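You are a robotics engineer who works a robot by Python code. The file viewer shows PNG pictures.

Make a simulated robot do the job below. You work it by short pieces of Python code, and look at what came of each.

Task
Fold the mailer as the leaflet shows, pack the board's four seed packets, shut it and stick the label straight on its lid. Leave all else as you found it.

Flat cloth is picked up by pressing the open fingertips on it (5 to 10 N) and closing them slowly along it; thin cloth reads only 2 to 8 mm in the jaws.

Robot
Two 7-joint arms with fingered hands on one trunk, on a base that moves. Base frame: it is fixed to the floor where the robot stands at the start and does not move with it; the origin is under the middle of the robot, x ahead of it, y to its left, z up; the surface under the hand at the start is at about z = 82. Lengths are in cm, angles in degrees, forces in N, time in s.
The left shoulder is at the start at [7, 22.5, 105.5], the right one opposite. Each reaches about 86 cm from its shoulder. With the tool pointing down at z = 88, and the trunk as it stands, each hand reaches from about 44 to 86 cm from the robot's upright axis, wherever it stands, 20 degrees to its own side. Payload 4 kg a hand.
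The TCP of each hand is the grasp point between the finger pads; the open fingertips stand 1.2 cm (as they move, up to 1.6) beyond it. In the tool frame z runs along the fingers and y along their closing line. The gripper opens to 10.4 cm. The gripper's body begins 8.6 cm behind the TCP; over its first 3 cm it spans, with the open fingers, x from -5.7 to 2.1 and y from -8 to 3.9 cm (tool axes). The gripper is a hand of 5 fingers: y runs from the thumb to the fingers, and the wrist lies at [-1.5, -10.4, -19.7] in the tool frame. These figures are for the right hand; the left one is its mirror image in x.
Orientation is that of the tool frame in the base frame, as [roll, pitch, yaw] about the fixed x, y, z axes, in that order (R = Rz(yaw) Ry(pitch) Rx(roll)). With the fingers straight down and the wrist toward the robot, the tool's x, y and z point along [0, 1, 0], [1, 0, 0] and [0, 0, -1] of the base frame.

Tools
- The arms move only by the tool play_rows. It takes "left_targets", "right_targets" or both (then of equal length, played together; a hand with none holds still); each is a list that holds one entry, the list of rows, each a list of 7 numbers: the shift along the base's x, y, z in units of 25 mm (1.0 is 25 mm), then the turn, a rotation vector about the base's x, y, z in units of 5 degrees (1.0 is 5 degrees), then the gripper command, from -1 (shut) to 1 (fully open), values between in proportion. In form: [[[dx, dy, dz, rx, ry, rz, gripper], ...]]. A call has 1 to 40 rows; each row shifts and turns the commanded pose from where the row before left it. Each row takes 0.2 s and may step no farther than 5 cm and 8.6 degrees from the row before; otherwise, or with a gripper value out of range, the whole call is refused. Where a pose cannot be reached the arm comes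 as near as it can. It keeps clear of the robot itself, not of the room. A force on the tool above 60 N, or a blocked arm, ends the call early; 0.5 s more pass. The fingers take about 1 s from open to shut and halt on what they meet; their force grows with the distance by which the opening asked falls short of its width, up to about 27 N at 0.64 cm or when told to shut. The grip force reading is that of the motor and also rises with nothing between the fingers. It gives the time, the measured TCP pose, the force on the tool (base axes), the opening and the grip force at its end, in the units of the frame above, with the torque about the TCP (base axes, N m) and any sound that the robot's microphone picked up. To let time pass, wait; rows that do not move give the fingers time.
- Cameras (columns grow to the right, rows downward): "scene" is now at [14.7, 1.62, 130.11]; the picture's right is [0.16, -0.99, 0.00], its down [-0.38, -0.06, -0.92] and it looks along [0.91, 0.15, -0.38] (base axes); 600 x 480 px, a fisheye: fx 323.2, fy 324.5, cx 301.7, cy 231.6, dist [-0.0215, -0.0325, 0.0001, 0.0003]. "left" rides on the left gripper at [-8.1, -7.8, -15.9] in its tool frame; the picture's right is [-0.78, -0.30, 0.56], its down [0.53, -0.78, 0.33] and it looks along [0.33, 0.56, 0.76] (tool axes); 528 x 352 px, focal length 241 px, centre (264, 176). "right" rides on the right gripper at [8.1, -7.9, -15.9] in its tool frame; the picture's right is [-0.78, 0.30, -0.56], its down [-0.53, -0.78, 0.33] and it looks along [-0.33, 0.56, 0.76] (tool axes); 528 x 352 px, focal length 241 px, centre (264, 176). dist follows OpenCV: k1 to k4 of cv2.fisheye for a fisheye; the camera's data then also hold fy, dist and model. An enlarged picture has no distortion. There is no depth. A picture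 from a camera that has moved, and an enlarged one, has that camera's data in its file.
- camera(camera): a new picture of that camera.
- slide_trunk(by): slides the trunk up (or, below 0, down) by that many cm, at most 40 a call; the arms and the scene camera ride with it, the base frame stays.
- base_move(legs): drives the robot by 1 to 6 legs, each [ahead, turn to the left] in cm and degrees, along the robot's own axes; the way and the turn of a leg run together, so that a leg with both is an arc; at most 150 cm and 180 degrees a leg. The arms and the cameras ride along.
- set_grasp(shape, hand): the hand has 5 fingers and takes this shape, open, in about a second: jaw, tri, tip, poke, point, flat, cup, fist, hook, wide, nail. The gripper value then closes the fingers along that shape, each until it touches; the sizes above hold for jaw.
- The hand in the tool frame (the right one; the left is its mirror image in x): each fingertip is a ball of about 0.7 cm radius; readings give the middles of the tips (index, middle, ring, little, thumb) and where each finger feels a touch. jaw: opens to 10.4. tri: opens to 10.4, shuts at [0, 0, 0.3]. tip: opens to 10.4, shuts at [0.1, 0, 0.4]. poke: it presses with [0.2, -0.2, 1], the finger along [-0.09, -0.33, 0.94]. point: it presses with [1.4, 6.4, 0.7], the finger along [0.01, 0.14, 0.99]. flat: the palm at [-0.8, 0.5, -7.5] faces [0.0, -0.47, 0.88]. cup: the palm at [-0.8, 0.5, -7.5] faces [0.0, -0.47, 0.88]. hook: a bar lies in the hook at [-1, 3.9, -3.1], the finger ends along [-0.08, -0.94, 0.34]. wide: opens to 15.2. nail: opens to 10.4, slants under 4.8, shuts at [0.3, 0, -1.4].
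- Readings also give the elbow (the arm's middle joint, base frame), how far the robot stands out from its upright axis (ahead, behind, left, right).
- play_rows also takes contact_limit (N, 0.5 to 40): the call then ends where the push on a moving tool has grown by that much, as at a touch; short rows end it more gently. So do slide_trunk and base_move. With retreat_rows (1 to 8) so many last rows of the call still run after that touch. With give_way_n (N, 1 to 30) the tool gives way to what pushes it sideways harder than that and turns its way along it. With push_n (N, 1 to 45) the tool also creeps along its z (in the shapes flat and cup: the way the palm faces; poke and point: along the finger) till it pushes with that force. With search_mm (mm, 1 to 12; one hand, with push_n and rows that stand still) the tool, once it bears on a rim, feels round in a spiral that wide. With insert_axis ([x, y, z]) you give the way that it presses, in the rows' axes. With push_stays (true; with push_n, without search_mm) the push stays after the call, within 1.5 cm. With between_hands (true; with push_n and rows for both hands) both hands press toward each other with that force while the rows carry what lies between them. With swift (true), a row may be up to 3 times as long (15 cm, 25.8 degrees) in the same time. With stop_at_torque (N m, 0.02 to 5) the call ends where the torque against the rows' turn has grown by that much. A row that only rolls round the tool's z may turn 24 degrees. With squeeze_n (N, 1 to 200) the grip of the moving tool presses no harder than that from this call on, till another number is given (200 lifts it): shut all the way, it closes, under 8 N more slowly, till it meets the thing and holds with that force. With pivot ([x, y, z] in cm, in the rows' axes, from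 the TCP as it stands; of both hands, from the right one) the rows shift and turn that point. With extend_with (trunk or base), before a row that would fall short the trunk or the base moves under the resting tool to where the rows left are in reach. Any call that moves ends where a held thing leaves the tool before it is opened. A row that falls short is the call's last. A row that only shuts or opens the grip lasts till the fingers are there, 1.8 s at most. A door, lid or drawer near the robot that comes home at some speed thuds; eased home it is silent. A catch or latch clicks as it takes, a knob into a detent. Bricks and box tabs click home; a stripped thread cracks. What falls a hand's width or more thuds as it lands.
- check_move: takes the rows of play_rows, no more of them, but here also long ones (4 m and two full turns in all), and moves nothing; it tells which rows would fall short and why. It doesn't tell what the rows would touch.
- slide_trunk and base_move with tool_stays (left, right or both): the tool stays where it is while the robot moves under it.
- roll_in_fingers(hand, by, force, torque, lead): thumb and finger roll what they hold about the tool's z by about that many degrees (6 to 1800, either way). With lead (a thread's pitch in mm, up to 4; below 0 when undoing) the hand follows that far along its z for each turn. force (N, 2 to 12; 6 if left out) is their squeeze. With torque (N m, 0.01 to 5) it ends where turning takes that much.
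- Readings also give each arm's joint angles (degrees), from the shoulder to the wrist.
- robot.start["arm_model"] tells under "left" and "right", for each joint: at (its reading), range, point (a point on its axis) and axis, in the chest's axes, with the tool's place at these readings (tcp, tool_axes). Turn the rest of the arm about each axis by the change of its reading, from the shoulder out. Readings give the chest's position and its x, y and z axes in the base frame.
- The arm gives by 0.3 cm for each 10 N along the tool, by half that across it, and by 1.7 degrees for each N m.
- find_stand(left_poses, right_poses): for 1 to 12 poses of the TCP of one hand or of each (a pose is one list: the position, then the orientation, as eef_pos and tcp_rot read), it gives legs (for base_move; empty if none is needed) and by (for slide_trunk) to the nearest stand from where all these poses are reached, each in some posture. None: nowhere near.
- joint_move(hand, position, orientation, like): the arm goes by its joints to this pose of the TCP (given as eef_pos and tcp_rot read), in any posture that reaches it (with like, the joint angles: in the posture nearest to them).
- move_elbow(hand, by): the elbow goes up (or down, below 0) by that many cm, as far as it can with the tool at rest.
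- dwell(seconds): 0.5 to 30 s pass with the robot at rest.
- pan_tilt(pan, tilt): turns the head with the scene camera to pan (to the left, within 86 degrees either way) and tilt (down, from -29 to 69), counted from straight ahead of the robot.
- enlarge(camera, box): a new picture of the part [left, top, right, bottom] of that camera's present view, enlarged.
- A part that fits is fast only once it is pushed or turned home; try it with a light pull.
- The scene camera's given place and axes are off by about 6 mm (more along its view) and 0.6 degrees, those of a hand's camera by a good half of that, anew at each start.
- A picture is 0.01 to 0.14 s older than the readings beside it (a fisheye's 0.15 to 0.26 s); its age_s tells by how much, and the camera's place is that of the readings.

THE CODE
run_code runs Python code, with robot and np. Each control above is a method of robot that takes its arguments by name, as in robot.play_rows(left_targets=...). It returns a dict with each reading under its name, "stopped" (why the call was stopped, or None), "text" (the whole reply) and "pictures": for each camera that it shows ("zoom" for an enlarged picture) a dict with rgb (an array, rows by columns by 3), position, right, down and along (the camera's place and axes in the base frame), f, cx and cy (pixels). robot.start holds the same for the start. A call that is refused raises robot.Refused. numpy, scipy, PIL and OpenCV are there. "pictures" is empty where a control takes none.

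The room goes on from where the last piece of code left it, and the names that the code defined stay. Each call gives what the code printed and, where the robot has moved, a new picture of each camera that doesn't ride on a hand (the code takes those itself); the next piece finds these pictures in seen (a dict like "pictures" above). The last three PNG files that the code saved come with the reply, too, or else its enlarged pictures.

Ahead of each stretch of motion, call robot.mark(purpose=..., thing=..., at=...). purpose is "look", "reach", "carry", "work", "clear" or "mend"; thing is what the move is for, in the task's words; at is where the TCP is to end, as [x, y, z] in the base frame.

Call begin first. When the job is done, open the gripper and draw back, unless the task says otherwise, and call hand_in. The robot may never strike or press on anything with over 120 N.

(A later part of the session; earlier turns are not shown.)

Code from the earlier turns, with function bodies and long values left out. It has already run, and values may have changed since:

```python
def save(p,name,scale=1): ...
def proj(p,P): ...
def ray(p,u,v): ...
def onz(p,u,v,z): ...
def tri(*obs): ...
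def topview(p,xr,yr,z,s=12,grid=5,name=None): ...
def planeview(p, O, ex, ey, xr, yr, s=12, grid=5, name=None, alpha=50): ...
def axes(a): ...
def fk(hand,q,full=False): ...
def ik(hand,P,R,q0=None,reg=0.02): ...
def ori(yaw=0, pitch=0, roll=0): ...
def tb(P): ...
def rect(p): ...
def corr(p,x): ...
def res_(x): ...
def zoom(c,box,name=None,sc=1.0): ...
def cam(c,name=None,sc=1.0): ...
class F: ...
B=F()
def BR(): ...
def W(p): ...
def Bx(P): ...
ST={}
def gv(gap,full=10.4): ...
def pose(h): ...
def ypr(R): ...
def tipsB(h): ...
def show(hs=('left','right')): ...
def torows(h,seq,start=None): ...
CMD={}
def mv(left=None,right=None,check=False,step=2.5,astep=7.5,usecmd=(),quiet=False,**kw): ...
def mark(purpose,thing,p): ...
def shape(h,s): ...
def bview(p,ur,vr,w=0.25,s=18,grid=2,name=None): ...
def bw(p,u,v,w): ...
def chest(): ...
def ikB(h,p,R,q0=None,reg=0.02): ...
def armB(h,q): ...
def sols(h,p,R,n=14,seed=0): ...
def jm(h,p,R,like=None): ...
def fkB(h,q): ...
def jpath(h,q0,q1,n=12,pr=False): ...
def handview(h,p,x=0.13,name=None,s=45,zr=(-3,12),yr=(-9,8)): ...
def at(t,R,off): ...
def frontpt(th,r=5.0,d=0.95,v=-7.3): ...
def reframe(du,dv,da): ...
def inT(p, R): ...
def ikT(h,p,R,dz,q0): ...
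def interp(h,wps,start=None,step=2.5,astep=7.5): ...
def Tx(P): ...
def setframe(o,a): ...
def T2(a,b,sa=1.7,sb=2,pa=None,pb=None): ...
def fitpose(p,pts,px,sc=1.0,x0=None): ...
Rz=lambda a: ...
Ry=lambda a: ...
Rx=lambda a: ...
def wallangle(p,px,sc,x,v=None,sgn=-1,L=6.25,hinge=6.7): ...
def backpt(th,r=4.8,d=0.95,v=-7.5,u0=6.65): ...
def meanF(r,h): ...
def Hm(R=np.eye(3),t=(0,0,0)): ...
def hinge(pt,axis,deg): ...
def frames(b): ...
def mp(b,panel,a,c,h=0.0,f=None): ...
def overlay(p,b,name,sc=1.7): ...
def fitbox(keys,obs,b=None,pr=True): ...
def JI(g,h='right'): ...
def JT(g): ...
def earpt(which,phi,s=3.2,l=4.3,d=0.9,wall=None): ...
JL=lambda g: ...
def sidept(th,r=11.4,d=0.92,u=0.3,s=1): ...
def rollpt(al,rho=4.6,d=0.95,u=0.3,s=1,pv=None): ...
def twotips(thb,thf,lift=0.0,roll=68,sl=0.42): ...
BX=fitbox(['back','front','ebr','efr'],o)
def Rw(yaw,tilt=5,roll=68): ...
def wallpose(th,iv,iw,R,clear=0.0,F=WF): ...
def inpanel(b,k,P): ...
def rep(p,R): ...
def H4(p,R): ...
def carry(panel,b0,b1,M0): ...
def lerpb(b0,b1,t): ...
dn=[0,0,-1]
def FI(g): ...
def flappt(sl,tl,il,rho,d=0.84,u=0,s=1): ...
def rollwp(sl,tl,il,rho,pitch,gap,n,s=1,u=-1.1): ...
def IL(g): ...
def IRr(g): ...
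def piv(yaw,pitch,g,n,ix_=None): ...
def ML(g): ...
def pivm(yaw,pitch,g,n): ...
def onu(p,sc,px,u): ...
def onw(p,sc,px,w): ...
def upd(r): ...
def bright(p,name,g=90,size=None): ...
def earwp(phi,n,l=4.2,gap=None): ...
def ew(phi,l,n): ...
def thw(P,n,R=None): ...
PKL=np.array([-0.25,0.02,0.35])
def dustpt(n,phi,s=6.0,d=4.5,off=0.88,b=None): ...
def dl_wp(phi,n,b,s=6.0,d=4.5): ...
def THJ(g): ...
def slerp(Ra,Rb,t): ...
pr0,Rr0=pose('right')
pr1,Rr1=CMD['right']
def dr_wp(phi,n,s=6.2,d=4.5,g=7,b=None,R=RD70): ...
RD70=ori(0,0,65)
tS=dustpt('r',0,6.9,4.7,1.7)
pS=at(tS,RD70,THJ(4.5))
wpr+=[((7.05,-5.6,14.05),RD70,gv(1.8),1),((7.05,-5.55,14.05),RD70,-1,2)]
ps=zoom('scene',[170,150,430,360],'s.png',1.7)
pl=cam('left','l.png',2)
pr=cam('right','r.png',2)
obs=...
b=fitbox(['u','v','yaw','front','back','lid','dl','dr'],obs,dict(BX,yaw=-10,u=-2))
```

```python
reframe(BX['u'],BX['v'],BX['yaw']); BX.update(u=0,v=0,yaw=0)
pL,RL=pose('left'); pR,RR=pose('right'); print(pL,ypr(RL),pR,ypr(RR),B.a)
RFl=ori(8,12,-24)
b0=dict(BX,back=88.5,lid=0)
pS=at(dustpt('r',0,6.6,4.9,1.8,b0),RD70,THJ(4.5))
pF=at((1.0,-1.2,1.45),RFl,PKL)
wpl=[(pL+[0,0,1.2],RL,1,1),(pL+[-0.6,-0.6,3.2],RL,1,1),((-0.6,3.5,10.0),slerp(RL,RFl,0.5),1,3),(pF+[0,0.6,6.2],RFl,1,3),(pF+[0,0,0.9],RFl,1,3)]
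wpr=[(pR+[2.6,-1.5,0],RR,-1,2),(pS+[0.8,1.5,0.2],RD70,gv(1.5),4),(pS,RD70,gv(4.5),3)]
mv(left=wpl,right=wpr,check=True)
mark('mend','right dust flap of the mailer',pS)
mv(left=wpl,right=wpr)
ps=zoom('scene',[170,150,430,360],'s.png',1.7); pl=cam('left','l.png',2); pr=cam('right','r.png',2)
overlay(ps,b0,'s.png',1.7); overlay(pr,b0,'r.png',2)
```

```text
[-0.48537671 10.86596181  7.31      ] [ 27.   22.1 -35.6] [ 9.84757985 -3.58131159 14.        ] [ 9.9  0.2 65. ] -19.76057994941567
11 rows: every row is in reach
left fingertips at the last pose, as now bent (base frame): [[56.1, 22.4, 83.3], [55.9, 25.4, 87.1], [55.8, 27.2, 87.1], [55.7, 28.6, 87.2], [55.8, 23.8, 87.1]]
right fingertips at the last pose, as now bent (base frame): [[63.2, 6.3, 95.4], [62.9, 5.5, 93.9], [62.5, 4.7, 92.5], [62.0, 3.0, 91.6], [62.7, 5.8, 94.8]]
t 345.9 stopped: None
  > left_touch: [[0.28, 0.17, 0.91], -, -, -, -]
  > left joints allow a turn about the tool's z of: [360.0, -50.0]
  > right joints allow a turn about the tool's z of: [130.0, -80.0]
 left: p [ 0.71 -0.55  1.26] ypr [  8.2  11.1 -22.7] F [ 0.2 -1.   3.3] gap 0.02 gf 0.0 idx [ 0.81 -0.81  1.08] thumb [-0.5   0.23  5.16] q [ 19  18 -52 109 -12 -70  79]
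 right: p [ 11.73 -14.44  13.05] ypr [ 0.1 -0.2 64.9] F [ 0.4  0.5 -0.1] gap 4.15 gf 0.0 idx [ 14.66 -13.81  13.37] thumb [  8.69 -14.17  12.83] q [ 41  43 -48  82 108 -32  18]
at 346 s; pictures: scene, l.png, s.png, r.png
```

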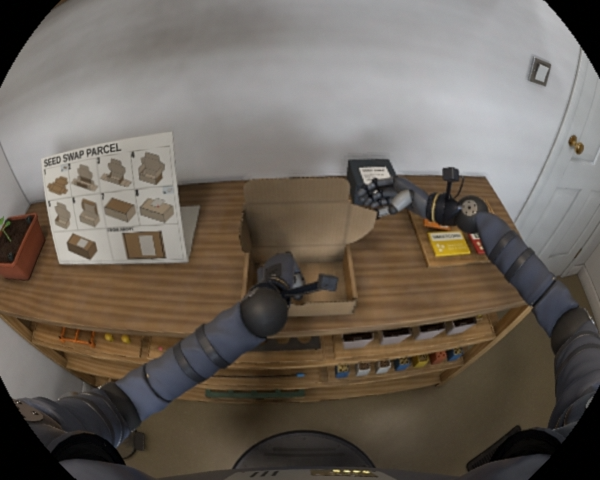

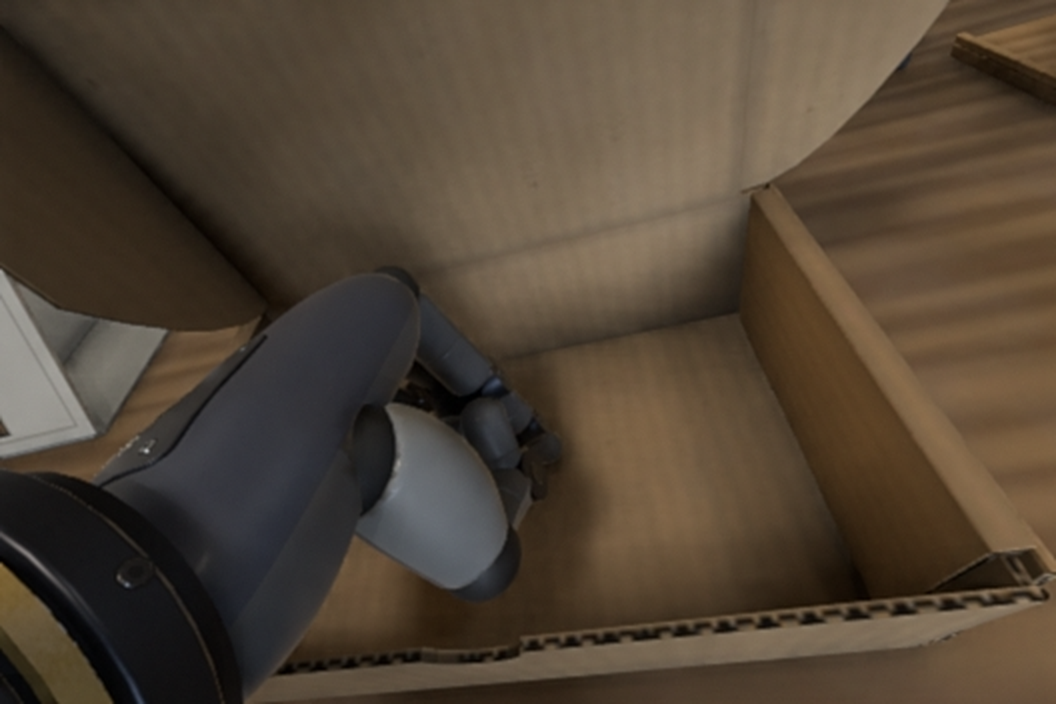

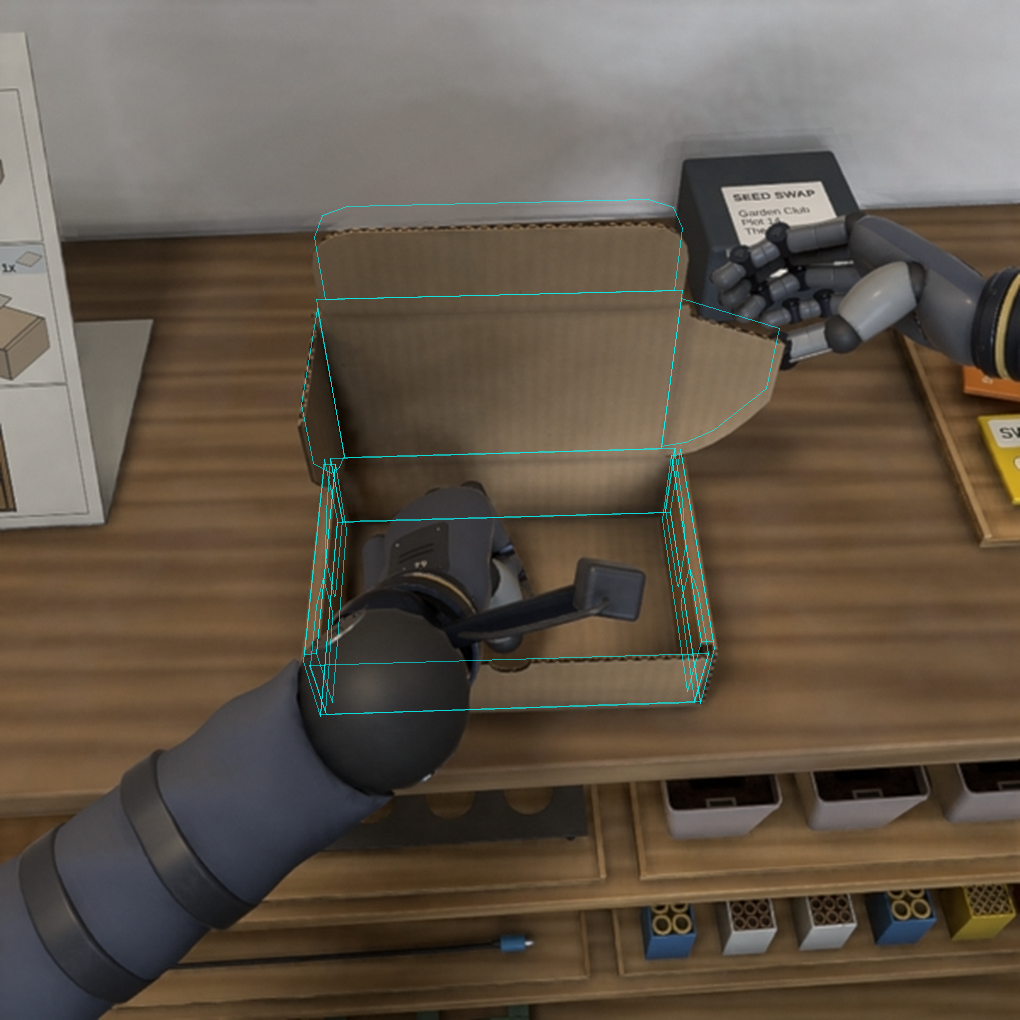

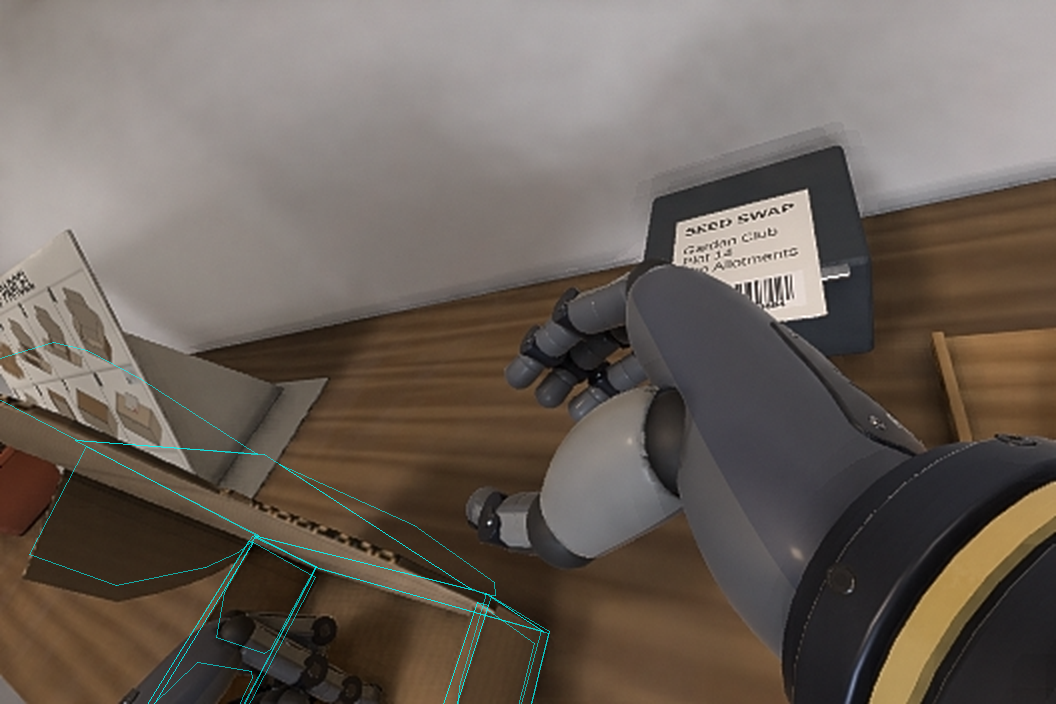

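```python
def ontool(h,p,px,py,x,sc=2):
    P,R=ST[h]['P'],ST[h]['R']; o=R.T@(p['position']-P); d=R.T@ray(p,px/sc,py/sc); return o+d*(x-o[0])/d[0]
for nm,px,x in [('MCP',(397,287),-0.9),('PIP',(490,378),-0.6),('DIP',(526,420),-0.4),('tip',(543,445),-0.25),('thumbtip',(487,418),-1.08),('thumbIP',(535,478),-1.0),('thumbMCP',(485,560),-1.0)]:
    print(nm,np.round(ontool('left',pl,*px,x),2))
obs=[(ps,1.7,'front',(-6.7,-10.45,-0.14),(700,703)),(ps,1.7,'front',(-13,-10.45),(711,652)),(ps,1.7,'floor',(6.56,-10.0,0.14),(658,516)),
(ps,1.7,'lid',(25.85,9.6),(315,313)),(ps,1.7,'lid',(25.85,-9.6),(689,303)),(ps,1.7,'dr',(23.35,-15),(784,343)),(ps,1.7,'back',(13,-10.45),(676,452)),(ps,1.7,'dl',(23.35,15),(299,422)),
(pl,2,'floor',(6.56,-10.0,0.14),(738,313)),(pl,2,'front',(-13,-10.45),(1040,593)),(pl,2,'back',(13,-10.45),(768,184)),(pr,2,'lid',(25.85,-9.6),(222,493)),(pr,2,'dl',(23.35,15),(24,578)),(pr,2,'dr',(23.35,-15),(402,560))]
b=fitbox(['u','v','yaw','front','back','lid','dl','dr'],obs,dict(BX)); BX.update(b)
```

```text
MCP [-0.9   3.91 -7.02]
PIP [-0.6   2.11 -2.57]
DIP [-0.4   0.95 -0.51]
tip [-0.25  0.13  0.49]
thumbtip [-1.08 -0.35 -4.3 ]
thumbIP [-1.   -2.06 -2.39]
thumbMCP [-1.   -4.67 -5.99]
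{'u': -0.05, 'v': -0.1, 'yaw': -0.32, 'front': 87.74, 'back': 89.36, 'lid': 4.29, 'dl': 81.78, 'dr': 5.38} res cm [0.31 0.05 0.25 0.08 0.12 0.09 0.13 0.2  0.12 0.01 0.53 0.52 0.09 0.1 ]
at 346 s; pictures: none, as the robot has not moved
```

```python
RFl=ori(0,0,-22)
pL,RL=pose('left')
mark('mend','hold the mailer by its floor',(2.15,-0.6,1.2))
mv(left=[(pL+[0.3,0,0.5],slerp(RL,RFl,0.3),1,1),((2.15,-0.6,1.55),RFl,1,2),((2.15,-0.6,1.2),RFl,1,1)],
   right=[(at(dustpt('r',5,4.4,4.0,1.5),RD70,THJ(4.5)),RD70,gv(4.5),4)])
mv(left=[(None,None,1,4)],push_n=25,insert_axis=dn,push_stays=True)
wpr=[dr_wp(a,1,s,d,g,R=RD70) for a,s,d,g in ((10,4.3,4.0,4.5),(22,4.3,4.0,4.5),(34,4.5,4.0,5.0),(46,4.9,4.1,5.6))]
mark('work','right dust flap of the mailer',wpr[-1][0])
mv(right=wpr)
ps=zoom('scene',[170,150,430,360],'s.png',1.7); pl=cam('left','l.png',2); pr=cam('right','r.png',2)
overlay(ps,dict(BX,dr=46),'s.png',1.7); overlay(pr,dict(BX,dr=46),'r.png',2)
```

```text
t 347.2 stopped: None
  > left_touch: [[0.38, 0.12, 0.88], [0.99, 4.15, -7.89], -, -, -]
  > left joints allow a turn about the tool's z of: [50.0, -70.0]
  > right joints allow a turn about the tool's z of: [140.0, -80.0]
 left: p [ 2.25 -0.74  1.32] ypr [  0.3   0.3 -21.9] F [-0.4  0.5  4.5] gap 0.02 gf 0.1 idx [ 2.1  -1.06  1.25] thumb [1.92 0.2  5.36] q [ 28  21 -50 104  14 -68  66]
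 right: p [ 10.46 -14.18  10.93] ypr [ 0.3  0.1 64.9] F [-0.4 -0.3 -0.3] gap 4.15 gf 0.2 idx [ 13.38 -13.55  11.26] thumb [  7.42 -13.91  10.71] q [ 38  43 -48  83 109 -30  16]
t 348.3 stopped: None
  > left_mean force: [0.85, 1.51, 17.66]
  > left_still pressing with: 25
  > left_touch: [[0.26, -0.07, 0.84], [1.1, 4.05, -5.24], -, -, -]
  > right_mean force: [0.27, -0.42, -0.41]
  > right_touch: [-, -, -, -, [0.47, -4.49, -1.3]]
  > left joints allow a turn about the tool's z of: [50.0, -80.0]
 left: p [ 2.35 -0.79  1.09] ypr [ -0.1   1.4 -22.4] F [ 0.7  3.6 23.8] gap 0.02 gf 0.1 idx [ 1.97 -1.2   1.01] thumb [1.83 0.14 5.11] q [ 28  21 -50 104  14 -66  66]
t 349.6 stopped: None
  > left_still pressing with: 25
  > left_touch: [[0.28, 0.01, 0.89], [0.99, 4.1, -6.72], -, -, -]
  > right_touch: [-, -, -, -, [0.42, -4.2, 1.18]]
  > right joints allow a turn about the tool's z of: [0.0, -100.0]
 right: p [  7.45 -13.6   11.19] ypr [-0.  -0.1 65.3] F [ 3.1 -1.2 -0.4] gap 5.66 gf 0.1 idx [ 10.94 -12.96  11.57] thumb [  3.77 -13.31  11.09] q [ 36  47 -50  91 107 -25  20]
at 350 s; pictures: scene, l.png, s.png, r.png
```

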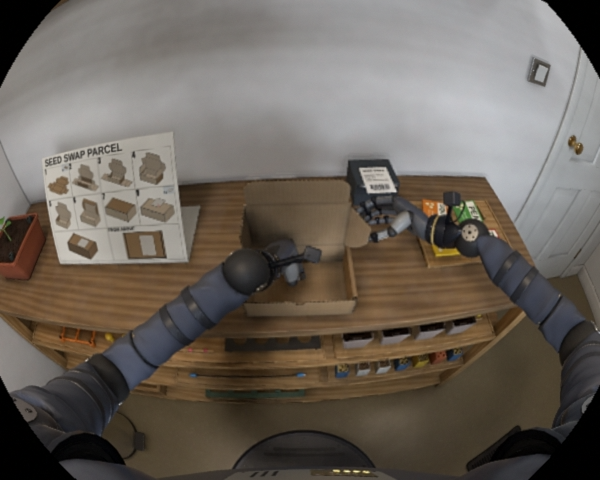

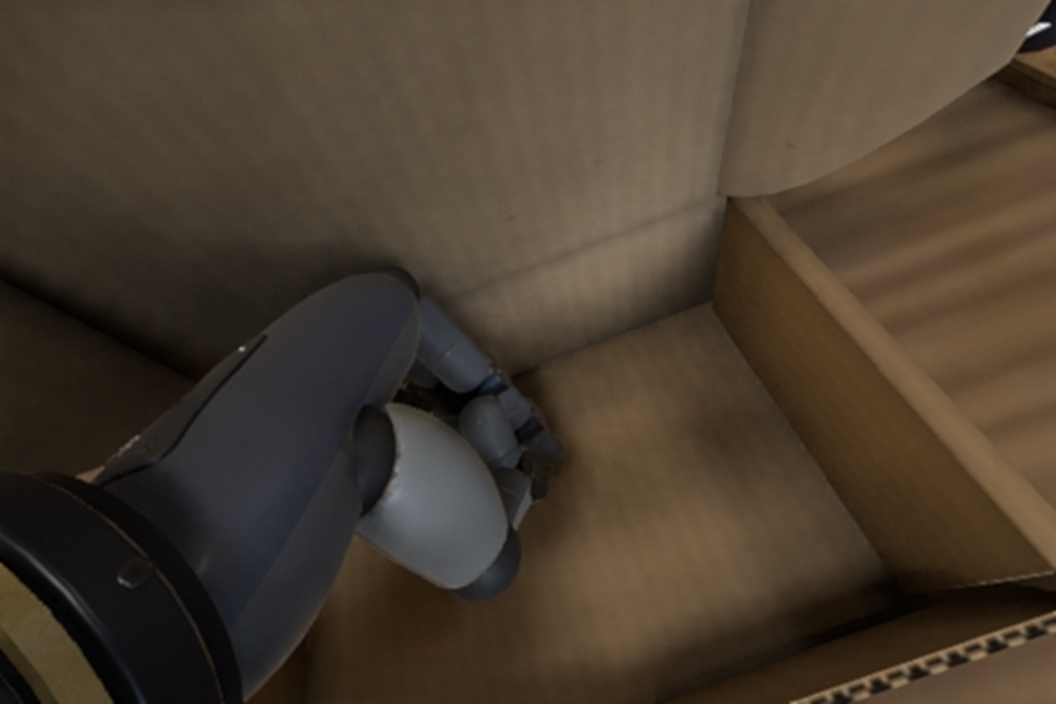

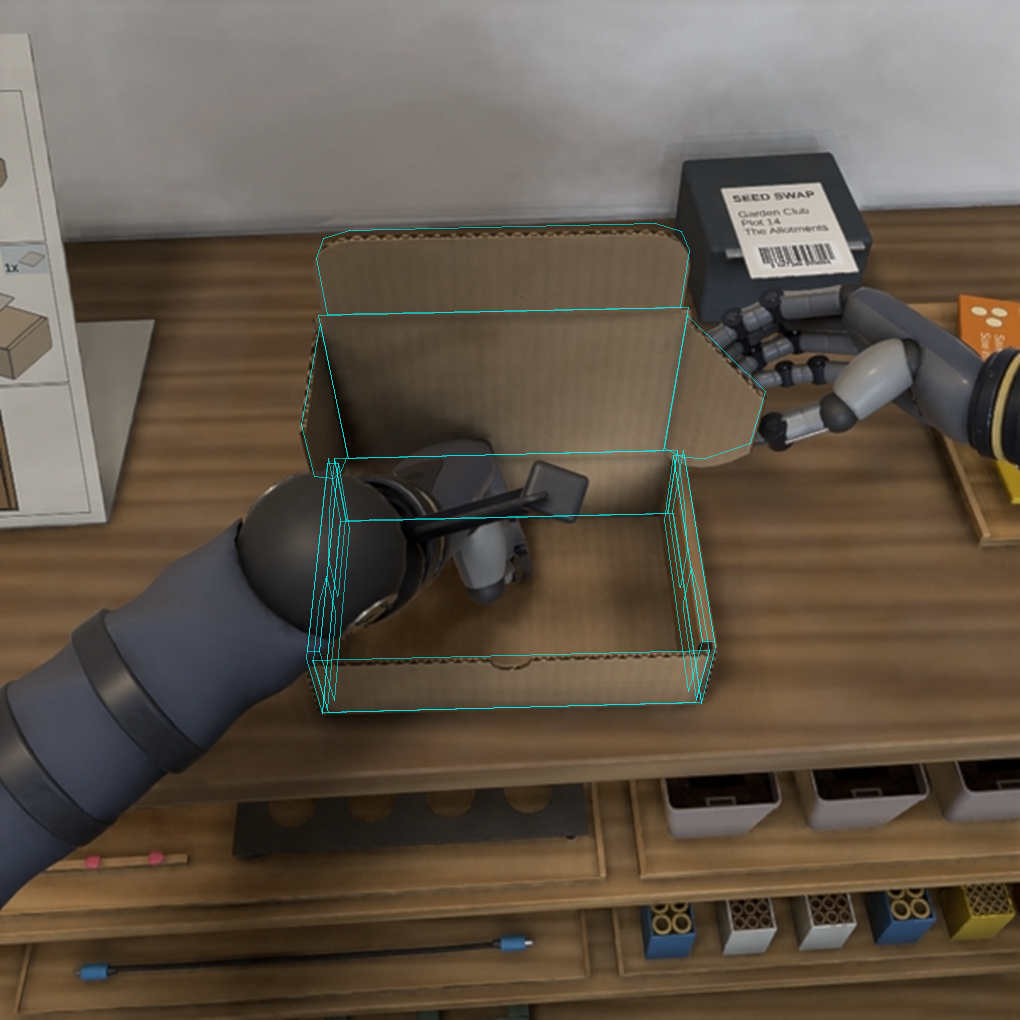

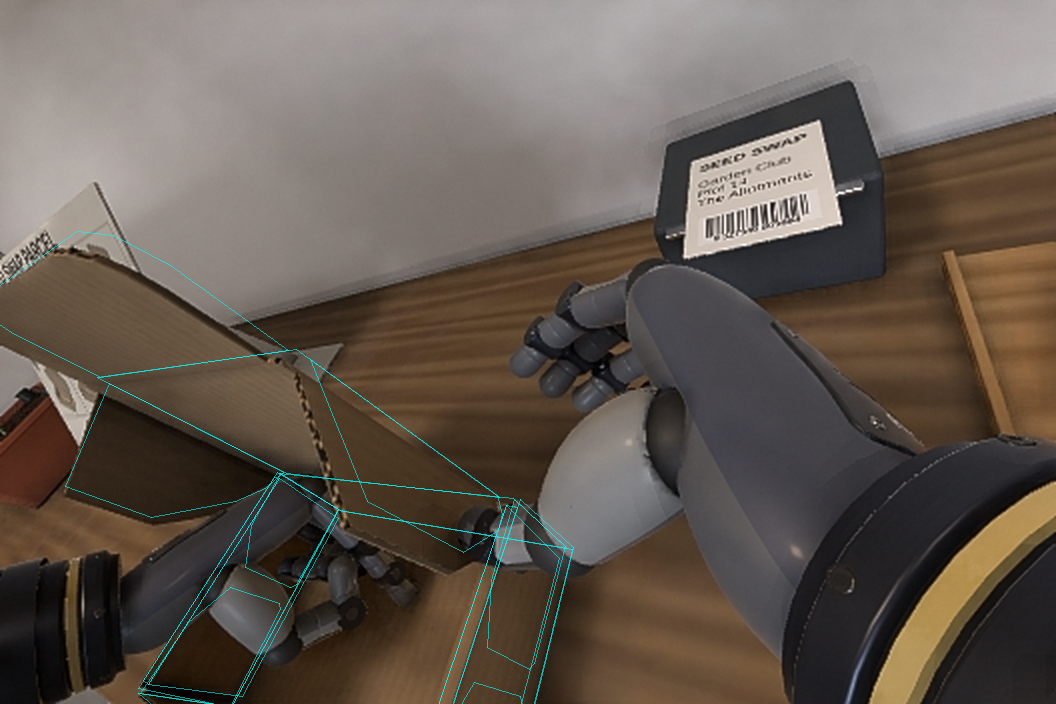

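```python
BX.update(lid=4.8)
wpr=[dr_wp(a,1,s,d,g,R=RD70) for a,s,d,g in ((60,5.4,4.2,6.4),(75,5.9,4.3,7),(90,6.4,4.4,7),(105,6.8,4.4,7),(120,7.1,4.4,6.8),(137,7.3,4.4,5.5),(153,7.4,4.4,3.8))]
wpr+=[((6.05,-5.7,14.0),RD70,gv(1.8),1),((6.05,-5.65,14.0),RD70,-1,2)]
for w in wpr: print(np.round(w[0],2))
mark('work','right dust flap of the mailer',wpr[-1][0])
mv(right=wpr)
ps=zoom('scene',[170,150,430,360],'s.png',1.7); pl=cam('left','l.png',2); pr=cam('right','r.png',2)
overlay(ps,dict(BX,dr=178),'s.png',1.7)
```

```text
[  6.98 -12.83  11.7 ]
[  6.52 -11.93  12.15]
[  6.01 -10.84  12.61]
[ 5.9  -9.67 13.  ]
[ 6.01 -8.52 13.32]
[ 5.95 -7.34 13.56]
[ 5.96 -6.44 13.72]
[ 6.05 -5.7  14.  ]
[ 6.05 -5.65 14.  ]
t 352.6 stopped: None
  > left_still pressing with: 25
  > left_touch: [[0.27, 0.14, 0.93], -, -, -, -]
  > right_touch: [[0.61, 0.6, 0.19], -, [-2.67, 0.59, 0.07], -, [0.03, -0.41, 0.11]]
  > right joints allow a turn about the tool's z of: [170.0, 0.0]
 right: p [ 6.03 -5.55 14.03] ypr [ 0.4  0.4 65.3] F [ 2.1  0.4 -0.8] gap 1.86 gf 14.1 idx [ 7.13 -5.14 14.47] thumb [ 5.04 -5.48 14.14] q [ 45  45 -62 100  74 -19  58]
at 353 s; pictures: scene, l.png, r.png, s.png
```

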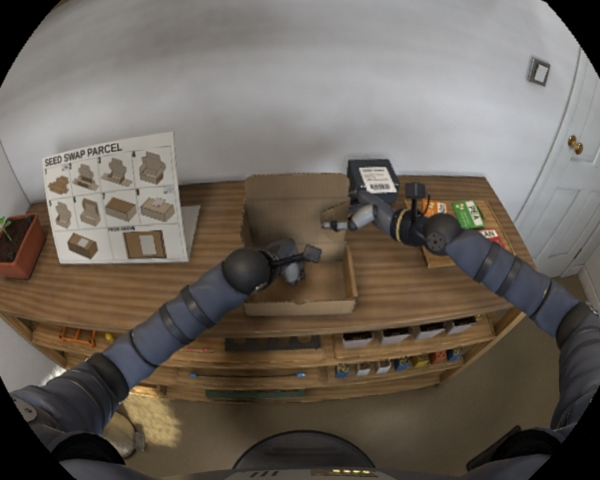

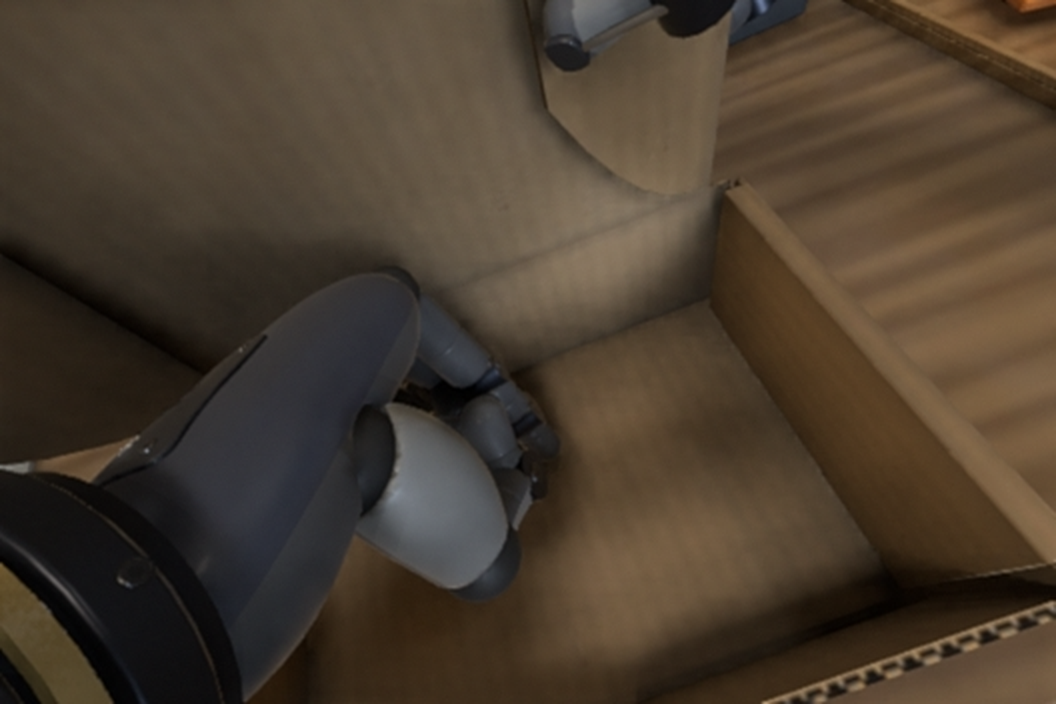

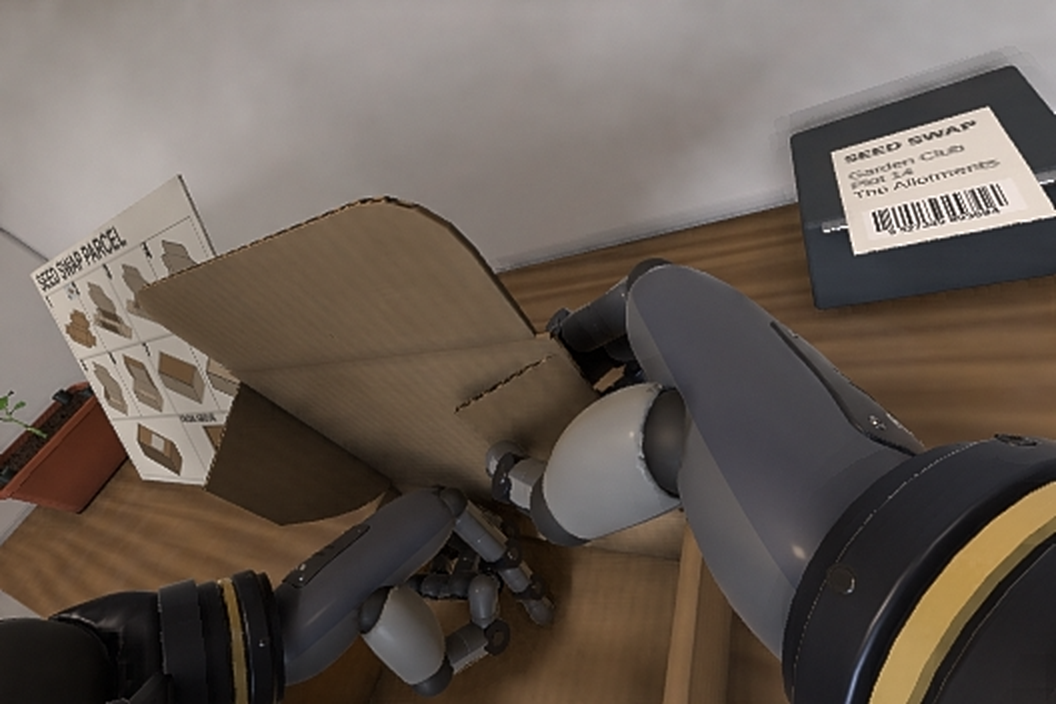

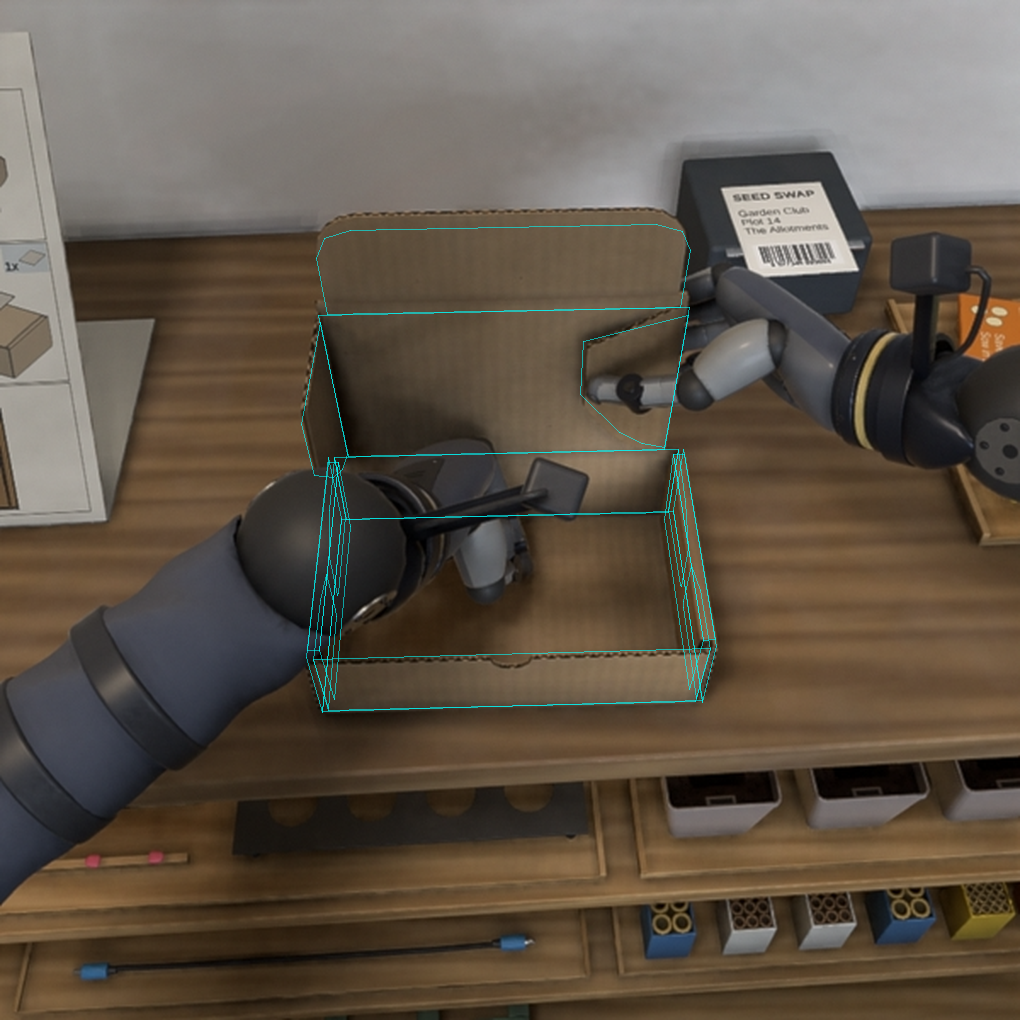

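```python
obs=[(ps,1.7,'lid',(25.85,9.6),(318,302)),(ps,1.7,'lid',(25.85,-9.6),(689,293)),(ps,1.7,'dl',(23.35,15),(302,411)),(ps,1.7,'front',(-6.7,-10.45,-0.14),(702,703)),(ps,1.7,'front',(-13,-10.45),(712,652)),(ps,1.7,'back',(13,-10.45),(677,451)),(ps,1.7,'front',(-6.7,10.45,-0.14),(325,714)),(pr,2,'lid',(25.85,-9.6),(553,336)),(pr,2,'dl',(23.35,15),(205,490)),(pr,2,'dl',(18.8,15),(281,524))]
b=fitbox(['u','v','yaw','lid','dl'],obs,dict(BX,back=88.5)); BX.update(b); BX['dr']=177
def tuckpt(tau,rho=4.3,v=-2.5,off=0.88,lid=None,b=None):
    b=dict(BX if b is None else b); b['tuck']=tau
    if lid is not None: b['lid']=lid
    fr=frames(b); P=mp(b,'tuck',25.65+rho,v,-off,fr); return P+0.22*fr['lid'][:3,0]
RT=ori(0,2,-35)
print(tuckpt(0),tuckpt(108))
pL,RL=pose('left')
tS=tuckpt(0,4.4,off=1.6)
wpl=[(pL+[-0.5,0,2.0],RL,1,1),((-0.8,-1.8,10),ori(0,2,-24),1,3),((-0.6,-2.4,20),ori(0,2,-28),1,3),((1.5,-2.4,27),ori(0,2,-33),1,3),((6.0,-2.4,28.0),RT,1,2),(at(tS,RT,PKL)+[0,0,2.5],RT,1,1),(at(tS,RT,PKL)+[0,0,0.9],RT,1,2)]
pr1,Rr1=CMD['right']
wpr=[(pr1+[0.15,0,-0.55],Rr1,-1,3)]
mv(left=wpl+[(at(tuckpt(a),RT,PKL),RT,1,1) for a in range(0,111,15)],right=wpr,usecmd=('right',),check=True)
```

```text
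{'u': -0.09, 'v': -0.06, 'yaw': -0.56, 'lid': 2.68, 'dl': 83.69} res cm [0.07 0.13 0.14 0.42 0.17 0.14 0.15 0.14 0.11 0.2 ]
[ 7.27436848 -2.63087768 23.62235423] [ 2.13322936 -2.58037342 18.72327352]
23 rows: every row is in reach
left fingertips at the last pose, as now bent (base frame): [[57.5, 20.6, 99.5], [58.2, 24.2, 103.0], [58.4, 26.0, 102.7], [58.7, 27.3, 102.5], [57.7, 22.7, 103.3]]
right fingertips at the last pose, as now bent (base frame): [[61.8, 16.1, 95.9], [61.7, 15.5, 94.3], [61.3, 14.5, 93.1], [60.9, 12.9, 92.1], [59.7, 16.5, 95.6]]
at 353 s; pictures: scene
```

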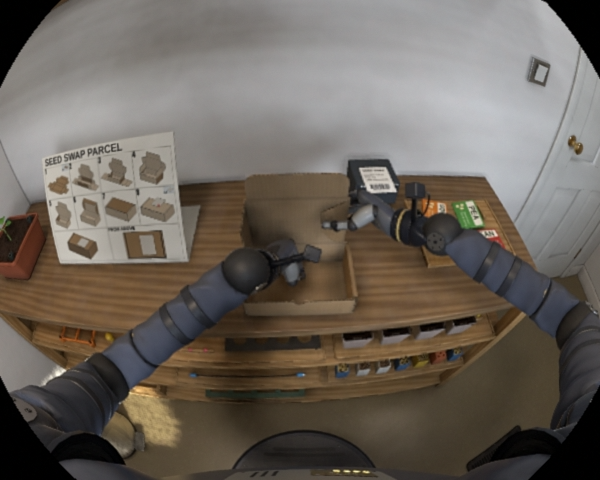

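```python
RT=ori(0,2,-29)
wpl=[(pL+[-0.5,0,2.2],RL,1,1),((-0.8,-1.8,10),ori(0,2,-24),1,3),((-0.6,-2.4,20),ori(0,2,-26),1,3),((1.0,-2.4,27.3),ori(0,2,-28),1,3),((6.0,-2.4,28.6),RT,1,2),(at(tS,RT,PKL)+[0,0,3.2],RT,1,1),(at(tS,RT,PKL)+[0,0,1.1],RT,1,2)]
mv(left=wpl+[(at(tuckpt(a),RT,PKL),RT,1,1) for a in range(0,111,15)],right=wpr,usecmd=('right',),check=True)
mark('reach','tuck of the lid',at(tS,RT,PKL))
mv(left=wpl,right=wpr,usecmd=('right',))
ps=zoom('scene',[170,130,430,340],'s.png',1.7); pl=cam('left','l.png',2); pr=cam('right','r.png',2)
overlay(pr,BX,'r.png',2)
```

```text
23 rows: every row is in reach
left fingertips at the last pose, as now bent (base frame): [[57.4, 20.6, 99.5], [58.1, 23.8, 103.3], [58.3, 25.7, 103.3], [58.5, 27.0, 103.2], [57.6, 22.3, 103.5]]
right fingertips at the last pose, as now bent (base frame): [[61.8, 16.1, 95.9], [61.7, 15.5, 94.3], [61.3, 14.5, 93.1], [60.9, 12.9, 92.1], [59.7, 16.5, 95.6]]
t 356.2 stopped: None
  > right_touch: [[0.35, 0.53, 0.27], [-1.05, 0.39, 0.3], [-2.69, 0.4, -0.1], [-4.44, 0.38, -1.17], [0.17, -0.48, 0.18]]
  > left joints allow a turn about the tool's z of: [210.0, -120.0]
  > right joints allow a turn about the tool's z of: [170.0, 0.0]
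 left: p [ 7.94 -2.36 23.64] ypr [  0.5   0.8 -28.4] F [0.6 0.1 0.7] gap 0.02 gf 0.0 idx [ 7.91 -2.71 23.48] thumb [ 7.57 -0.96 27.56] q [ 51  14 -37 105  32 -90  62]
 right: p [ 6.52 -5.62 14.23] ypr [ 2.   2.  65.3] F [ 1.6 -1.9  9.7] gap 0.74 gf 27.2 idx [ 7.38 -5.16 14.45] thumb [ 5.67 -5.56 14.16] q [ 45  44 -62  99  75 -18  57]
at 356 s; pictures: scene, s.png, l.png, r.png
```

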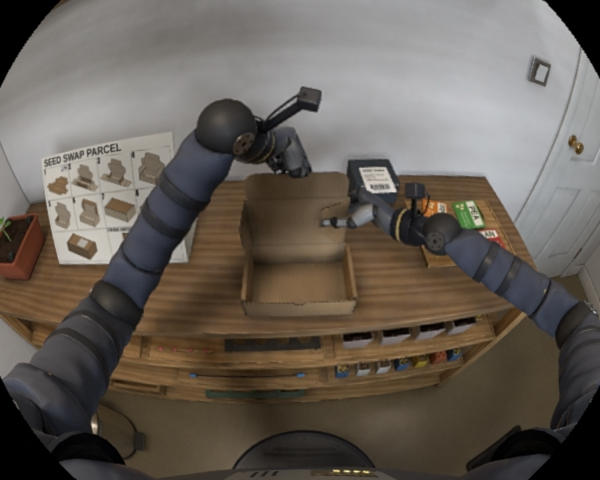

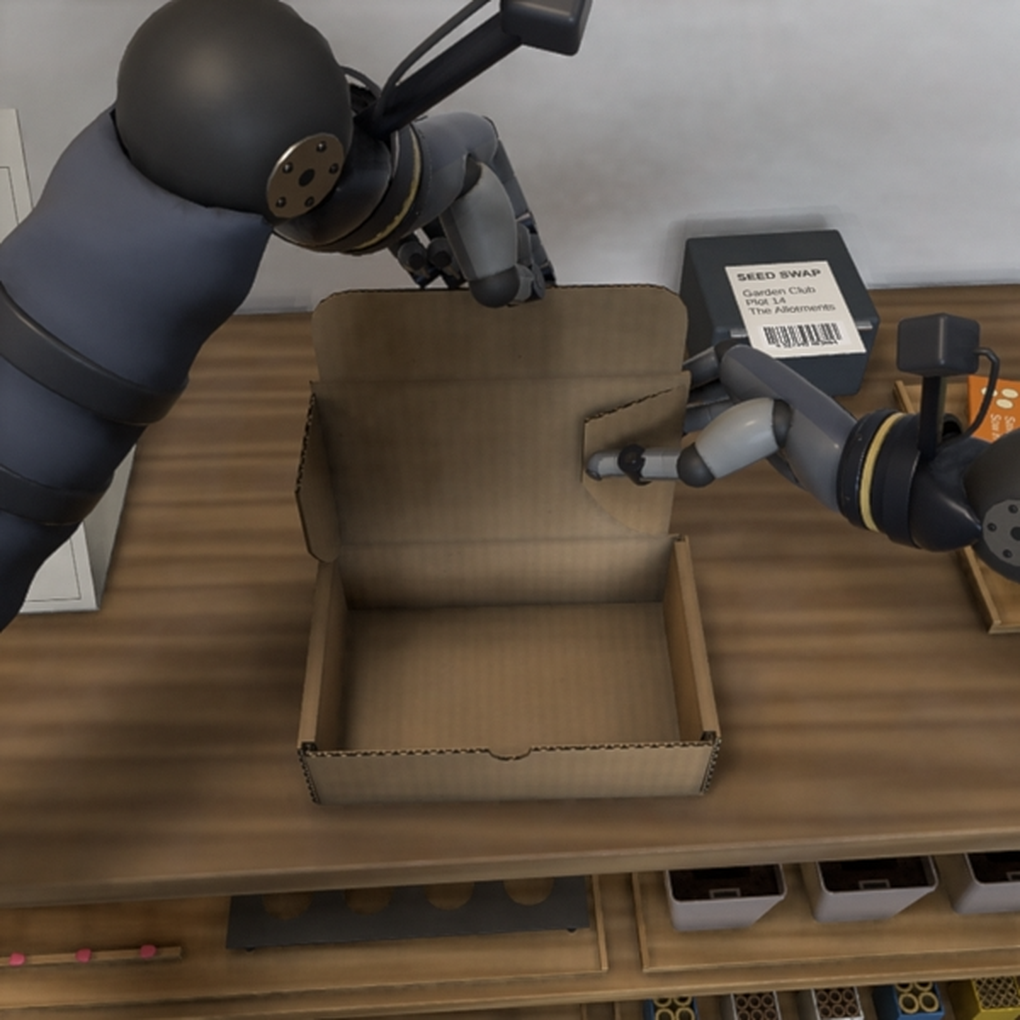

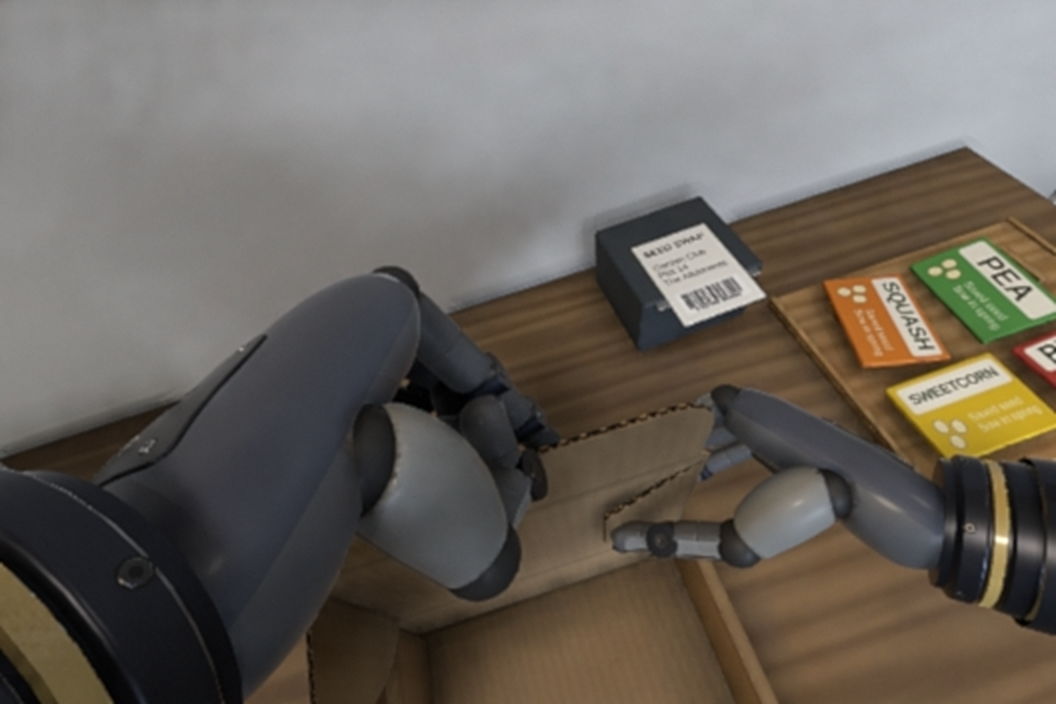

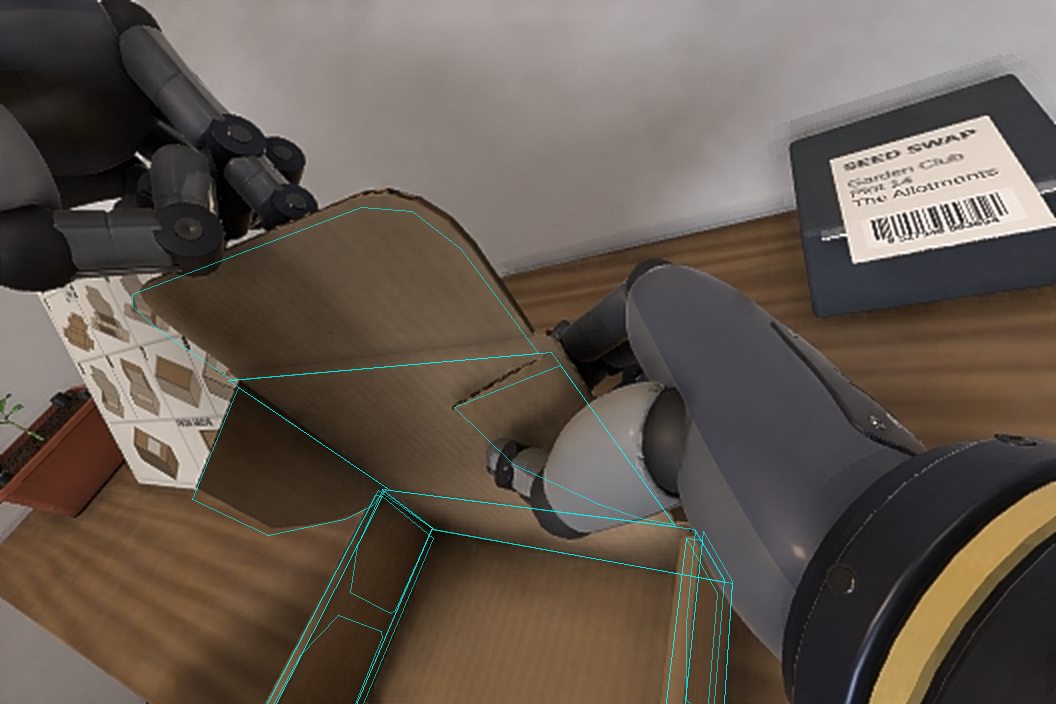

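```python
BX.update(lid=1.8)
wpl=[(at(tuckpt(a,r),RT,PKL),RT,1,1) for a,r in ((4,4.4),(14,4.4),(25,4.4),(36,4.4),(47,4.4))]
mark('work','tuck of the lid',wpl[-1][0])
mv(left=wpl); show(('right',))
ps=zoom('scene',[170,130,430,340],'s.png',1.7); pl=cam('left','l.png',2); pr=cam('right','r.png',2)
overlay(pr,dict(BX,tuck=47),'r.png',2); overlay(ps,dict(BX,tuck=47),'s.png',1.7)
```

```text
t 357.7 stopped: None
  > left_touch: [[-0.04, -0.22, 0.5], -, -, -, -]
  > right_touch: [[0.56, -0.02, 0.28], [-1.14, 0.22, 0.34], [-2.72, 0.43, 0.01], [-4.27, 0.58, -1.0], [-0.12, -0.94, 0.24]]
  > left joints allow a turn about the tool's z of: [230.0, -100.0]
 left: p [ 4.02 -2.22 23.28] ypr [ -0.1   2.4 -29.1] F [4.9 0.7 4.6] gap 0.02 gf 0.0 idx [ 4.4  -2.64 23.05] thumb [ 3.56 -0.77 27.17] q [ 47  16 -39 114  30 -92  67]
t 357.7 stopped: None
  > left_touch: [[-0.04, -0.22, 0.5], -, -, -, -]
  > right_touch: [[0.56, -0.02, 0.28], [-1.14, 0.22, 0.34], [-2.72, 0.43, 0.01], [-4.27, 0.58, -1.0], [-0.12, -0.94, 0.24]]
  > left joints allow a turn about the tool's z of: [230.0, -100.0]
 right: p [ 6.08 -5.59 14.04] ypr [ 2.1  1.8 65.2] F [-7.9 -4.   9. ] gap 0.54 gf 27.0 idx [ 6.4  -5.1  14.62] thumb [ 4.76 -5.45 13.79] q [ 45  45 -62  99  76 -18  56]
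at 358 s; pictures: scene, l.png, r.png, s.png
```

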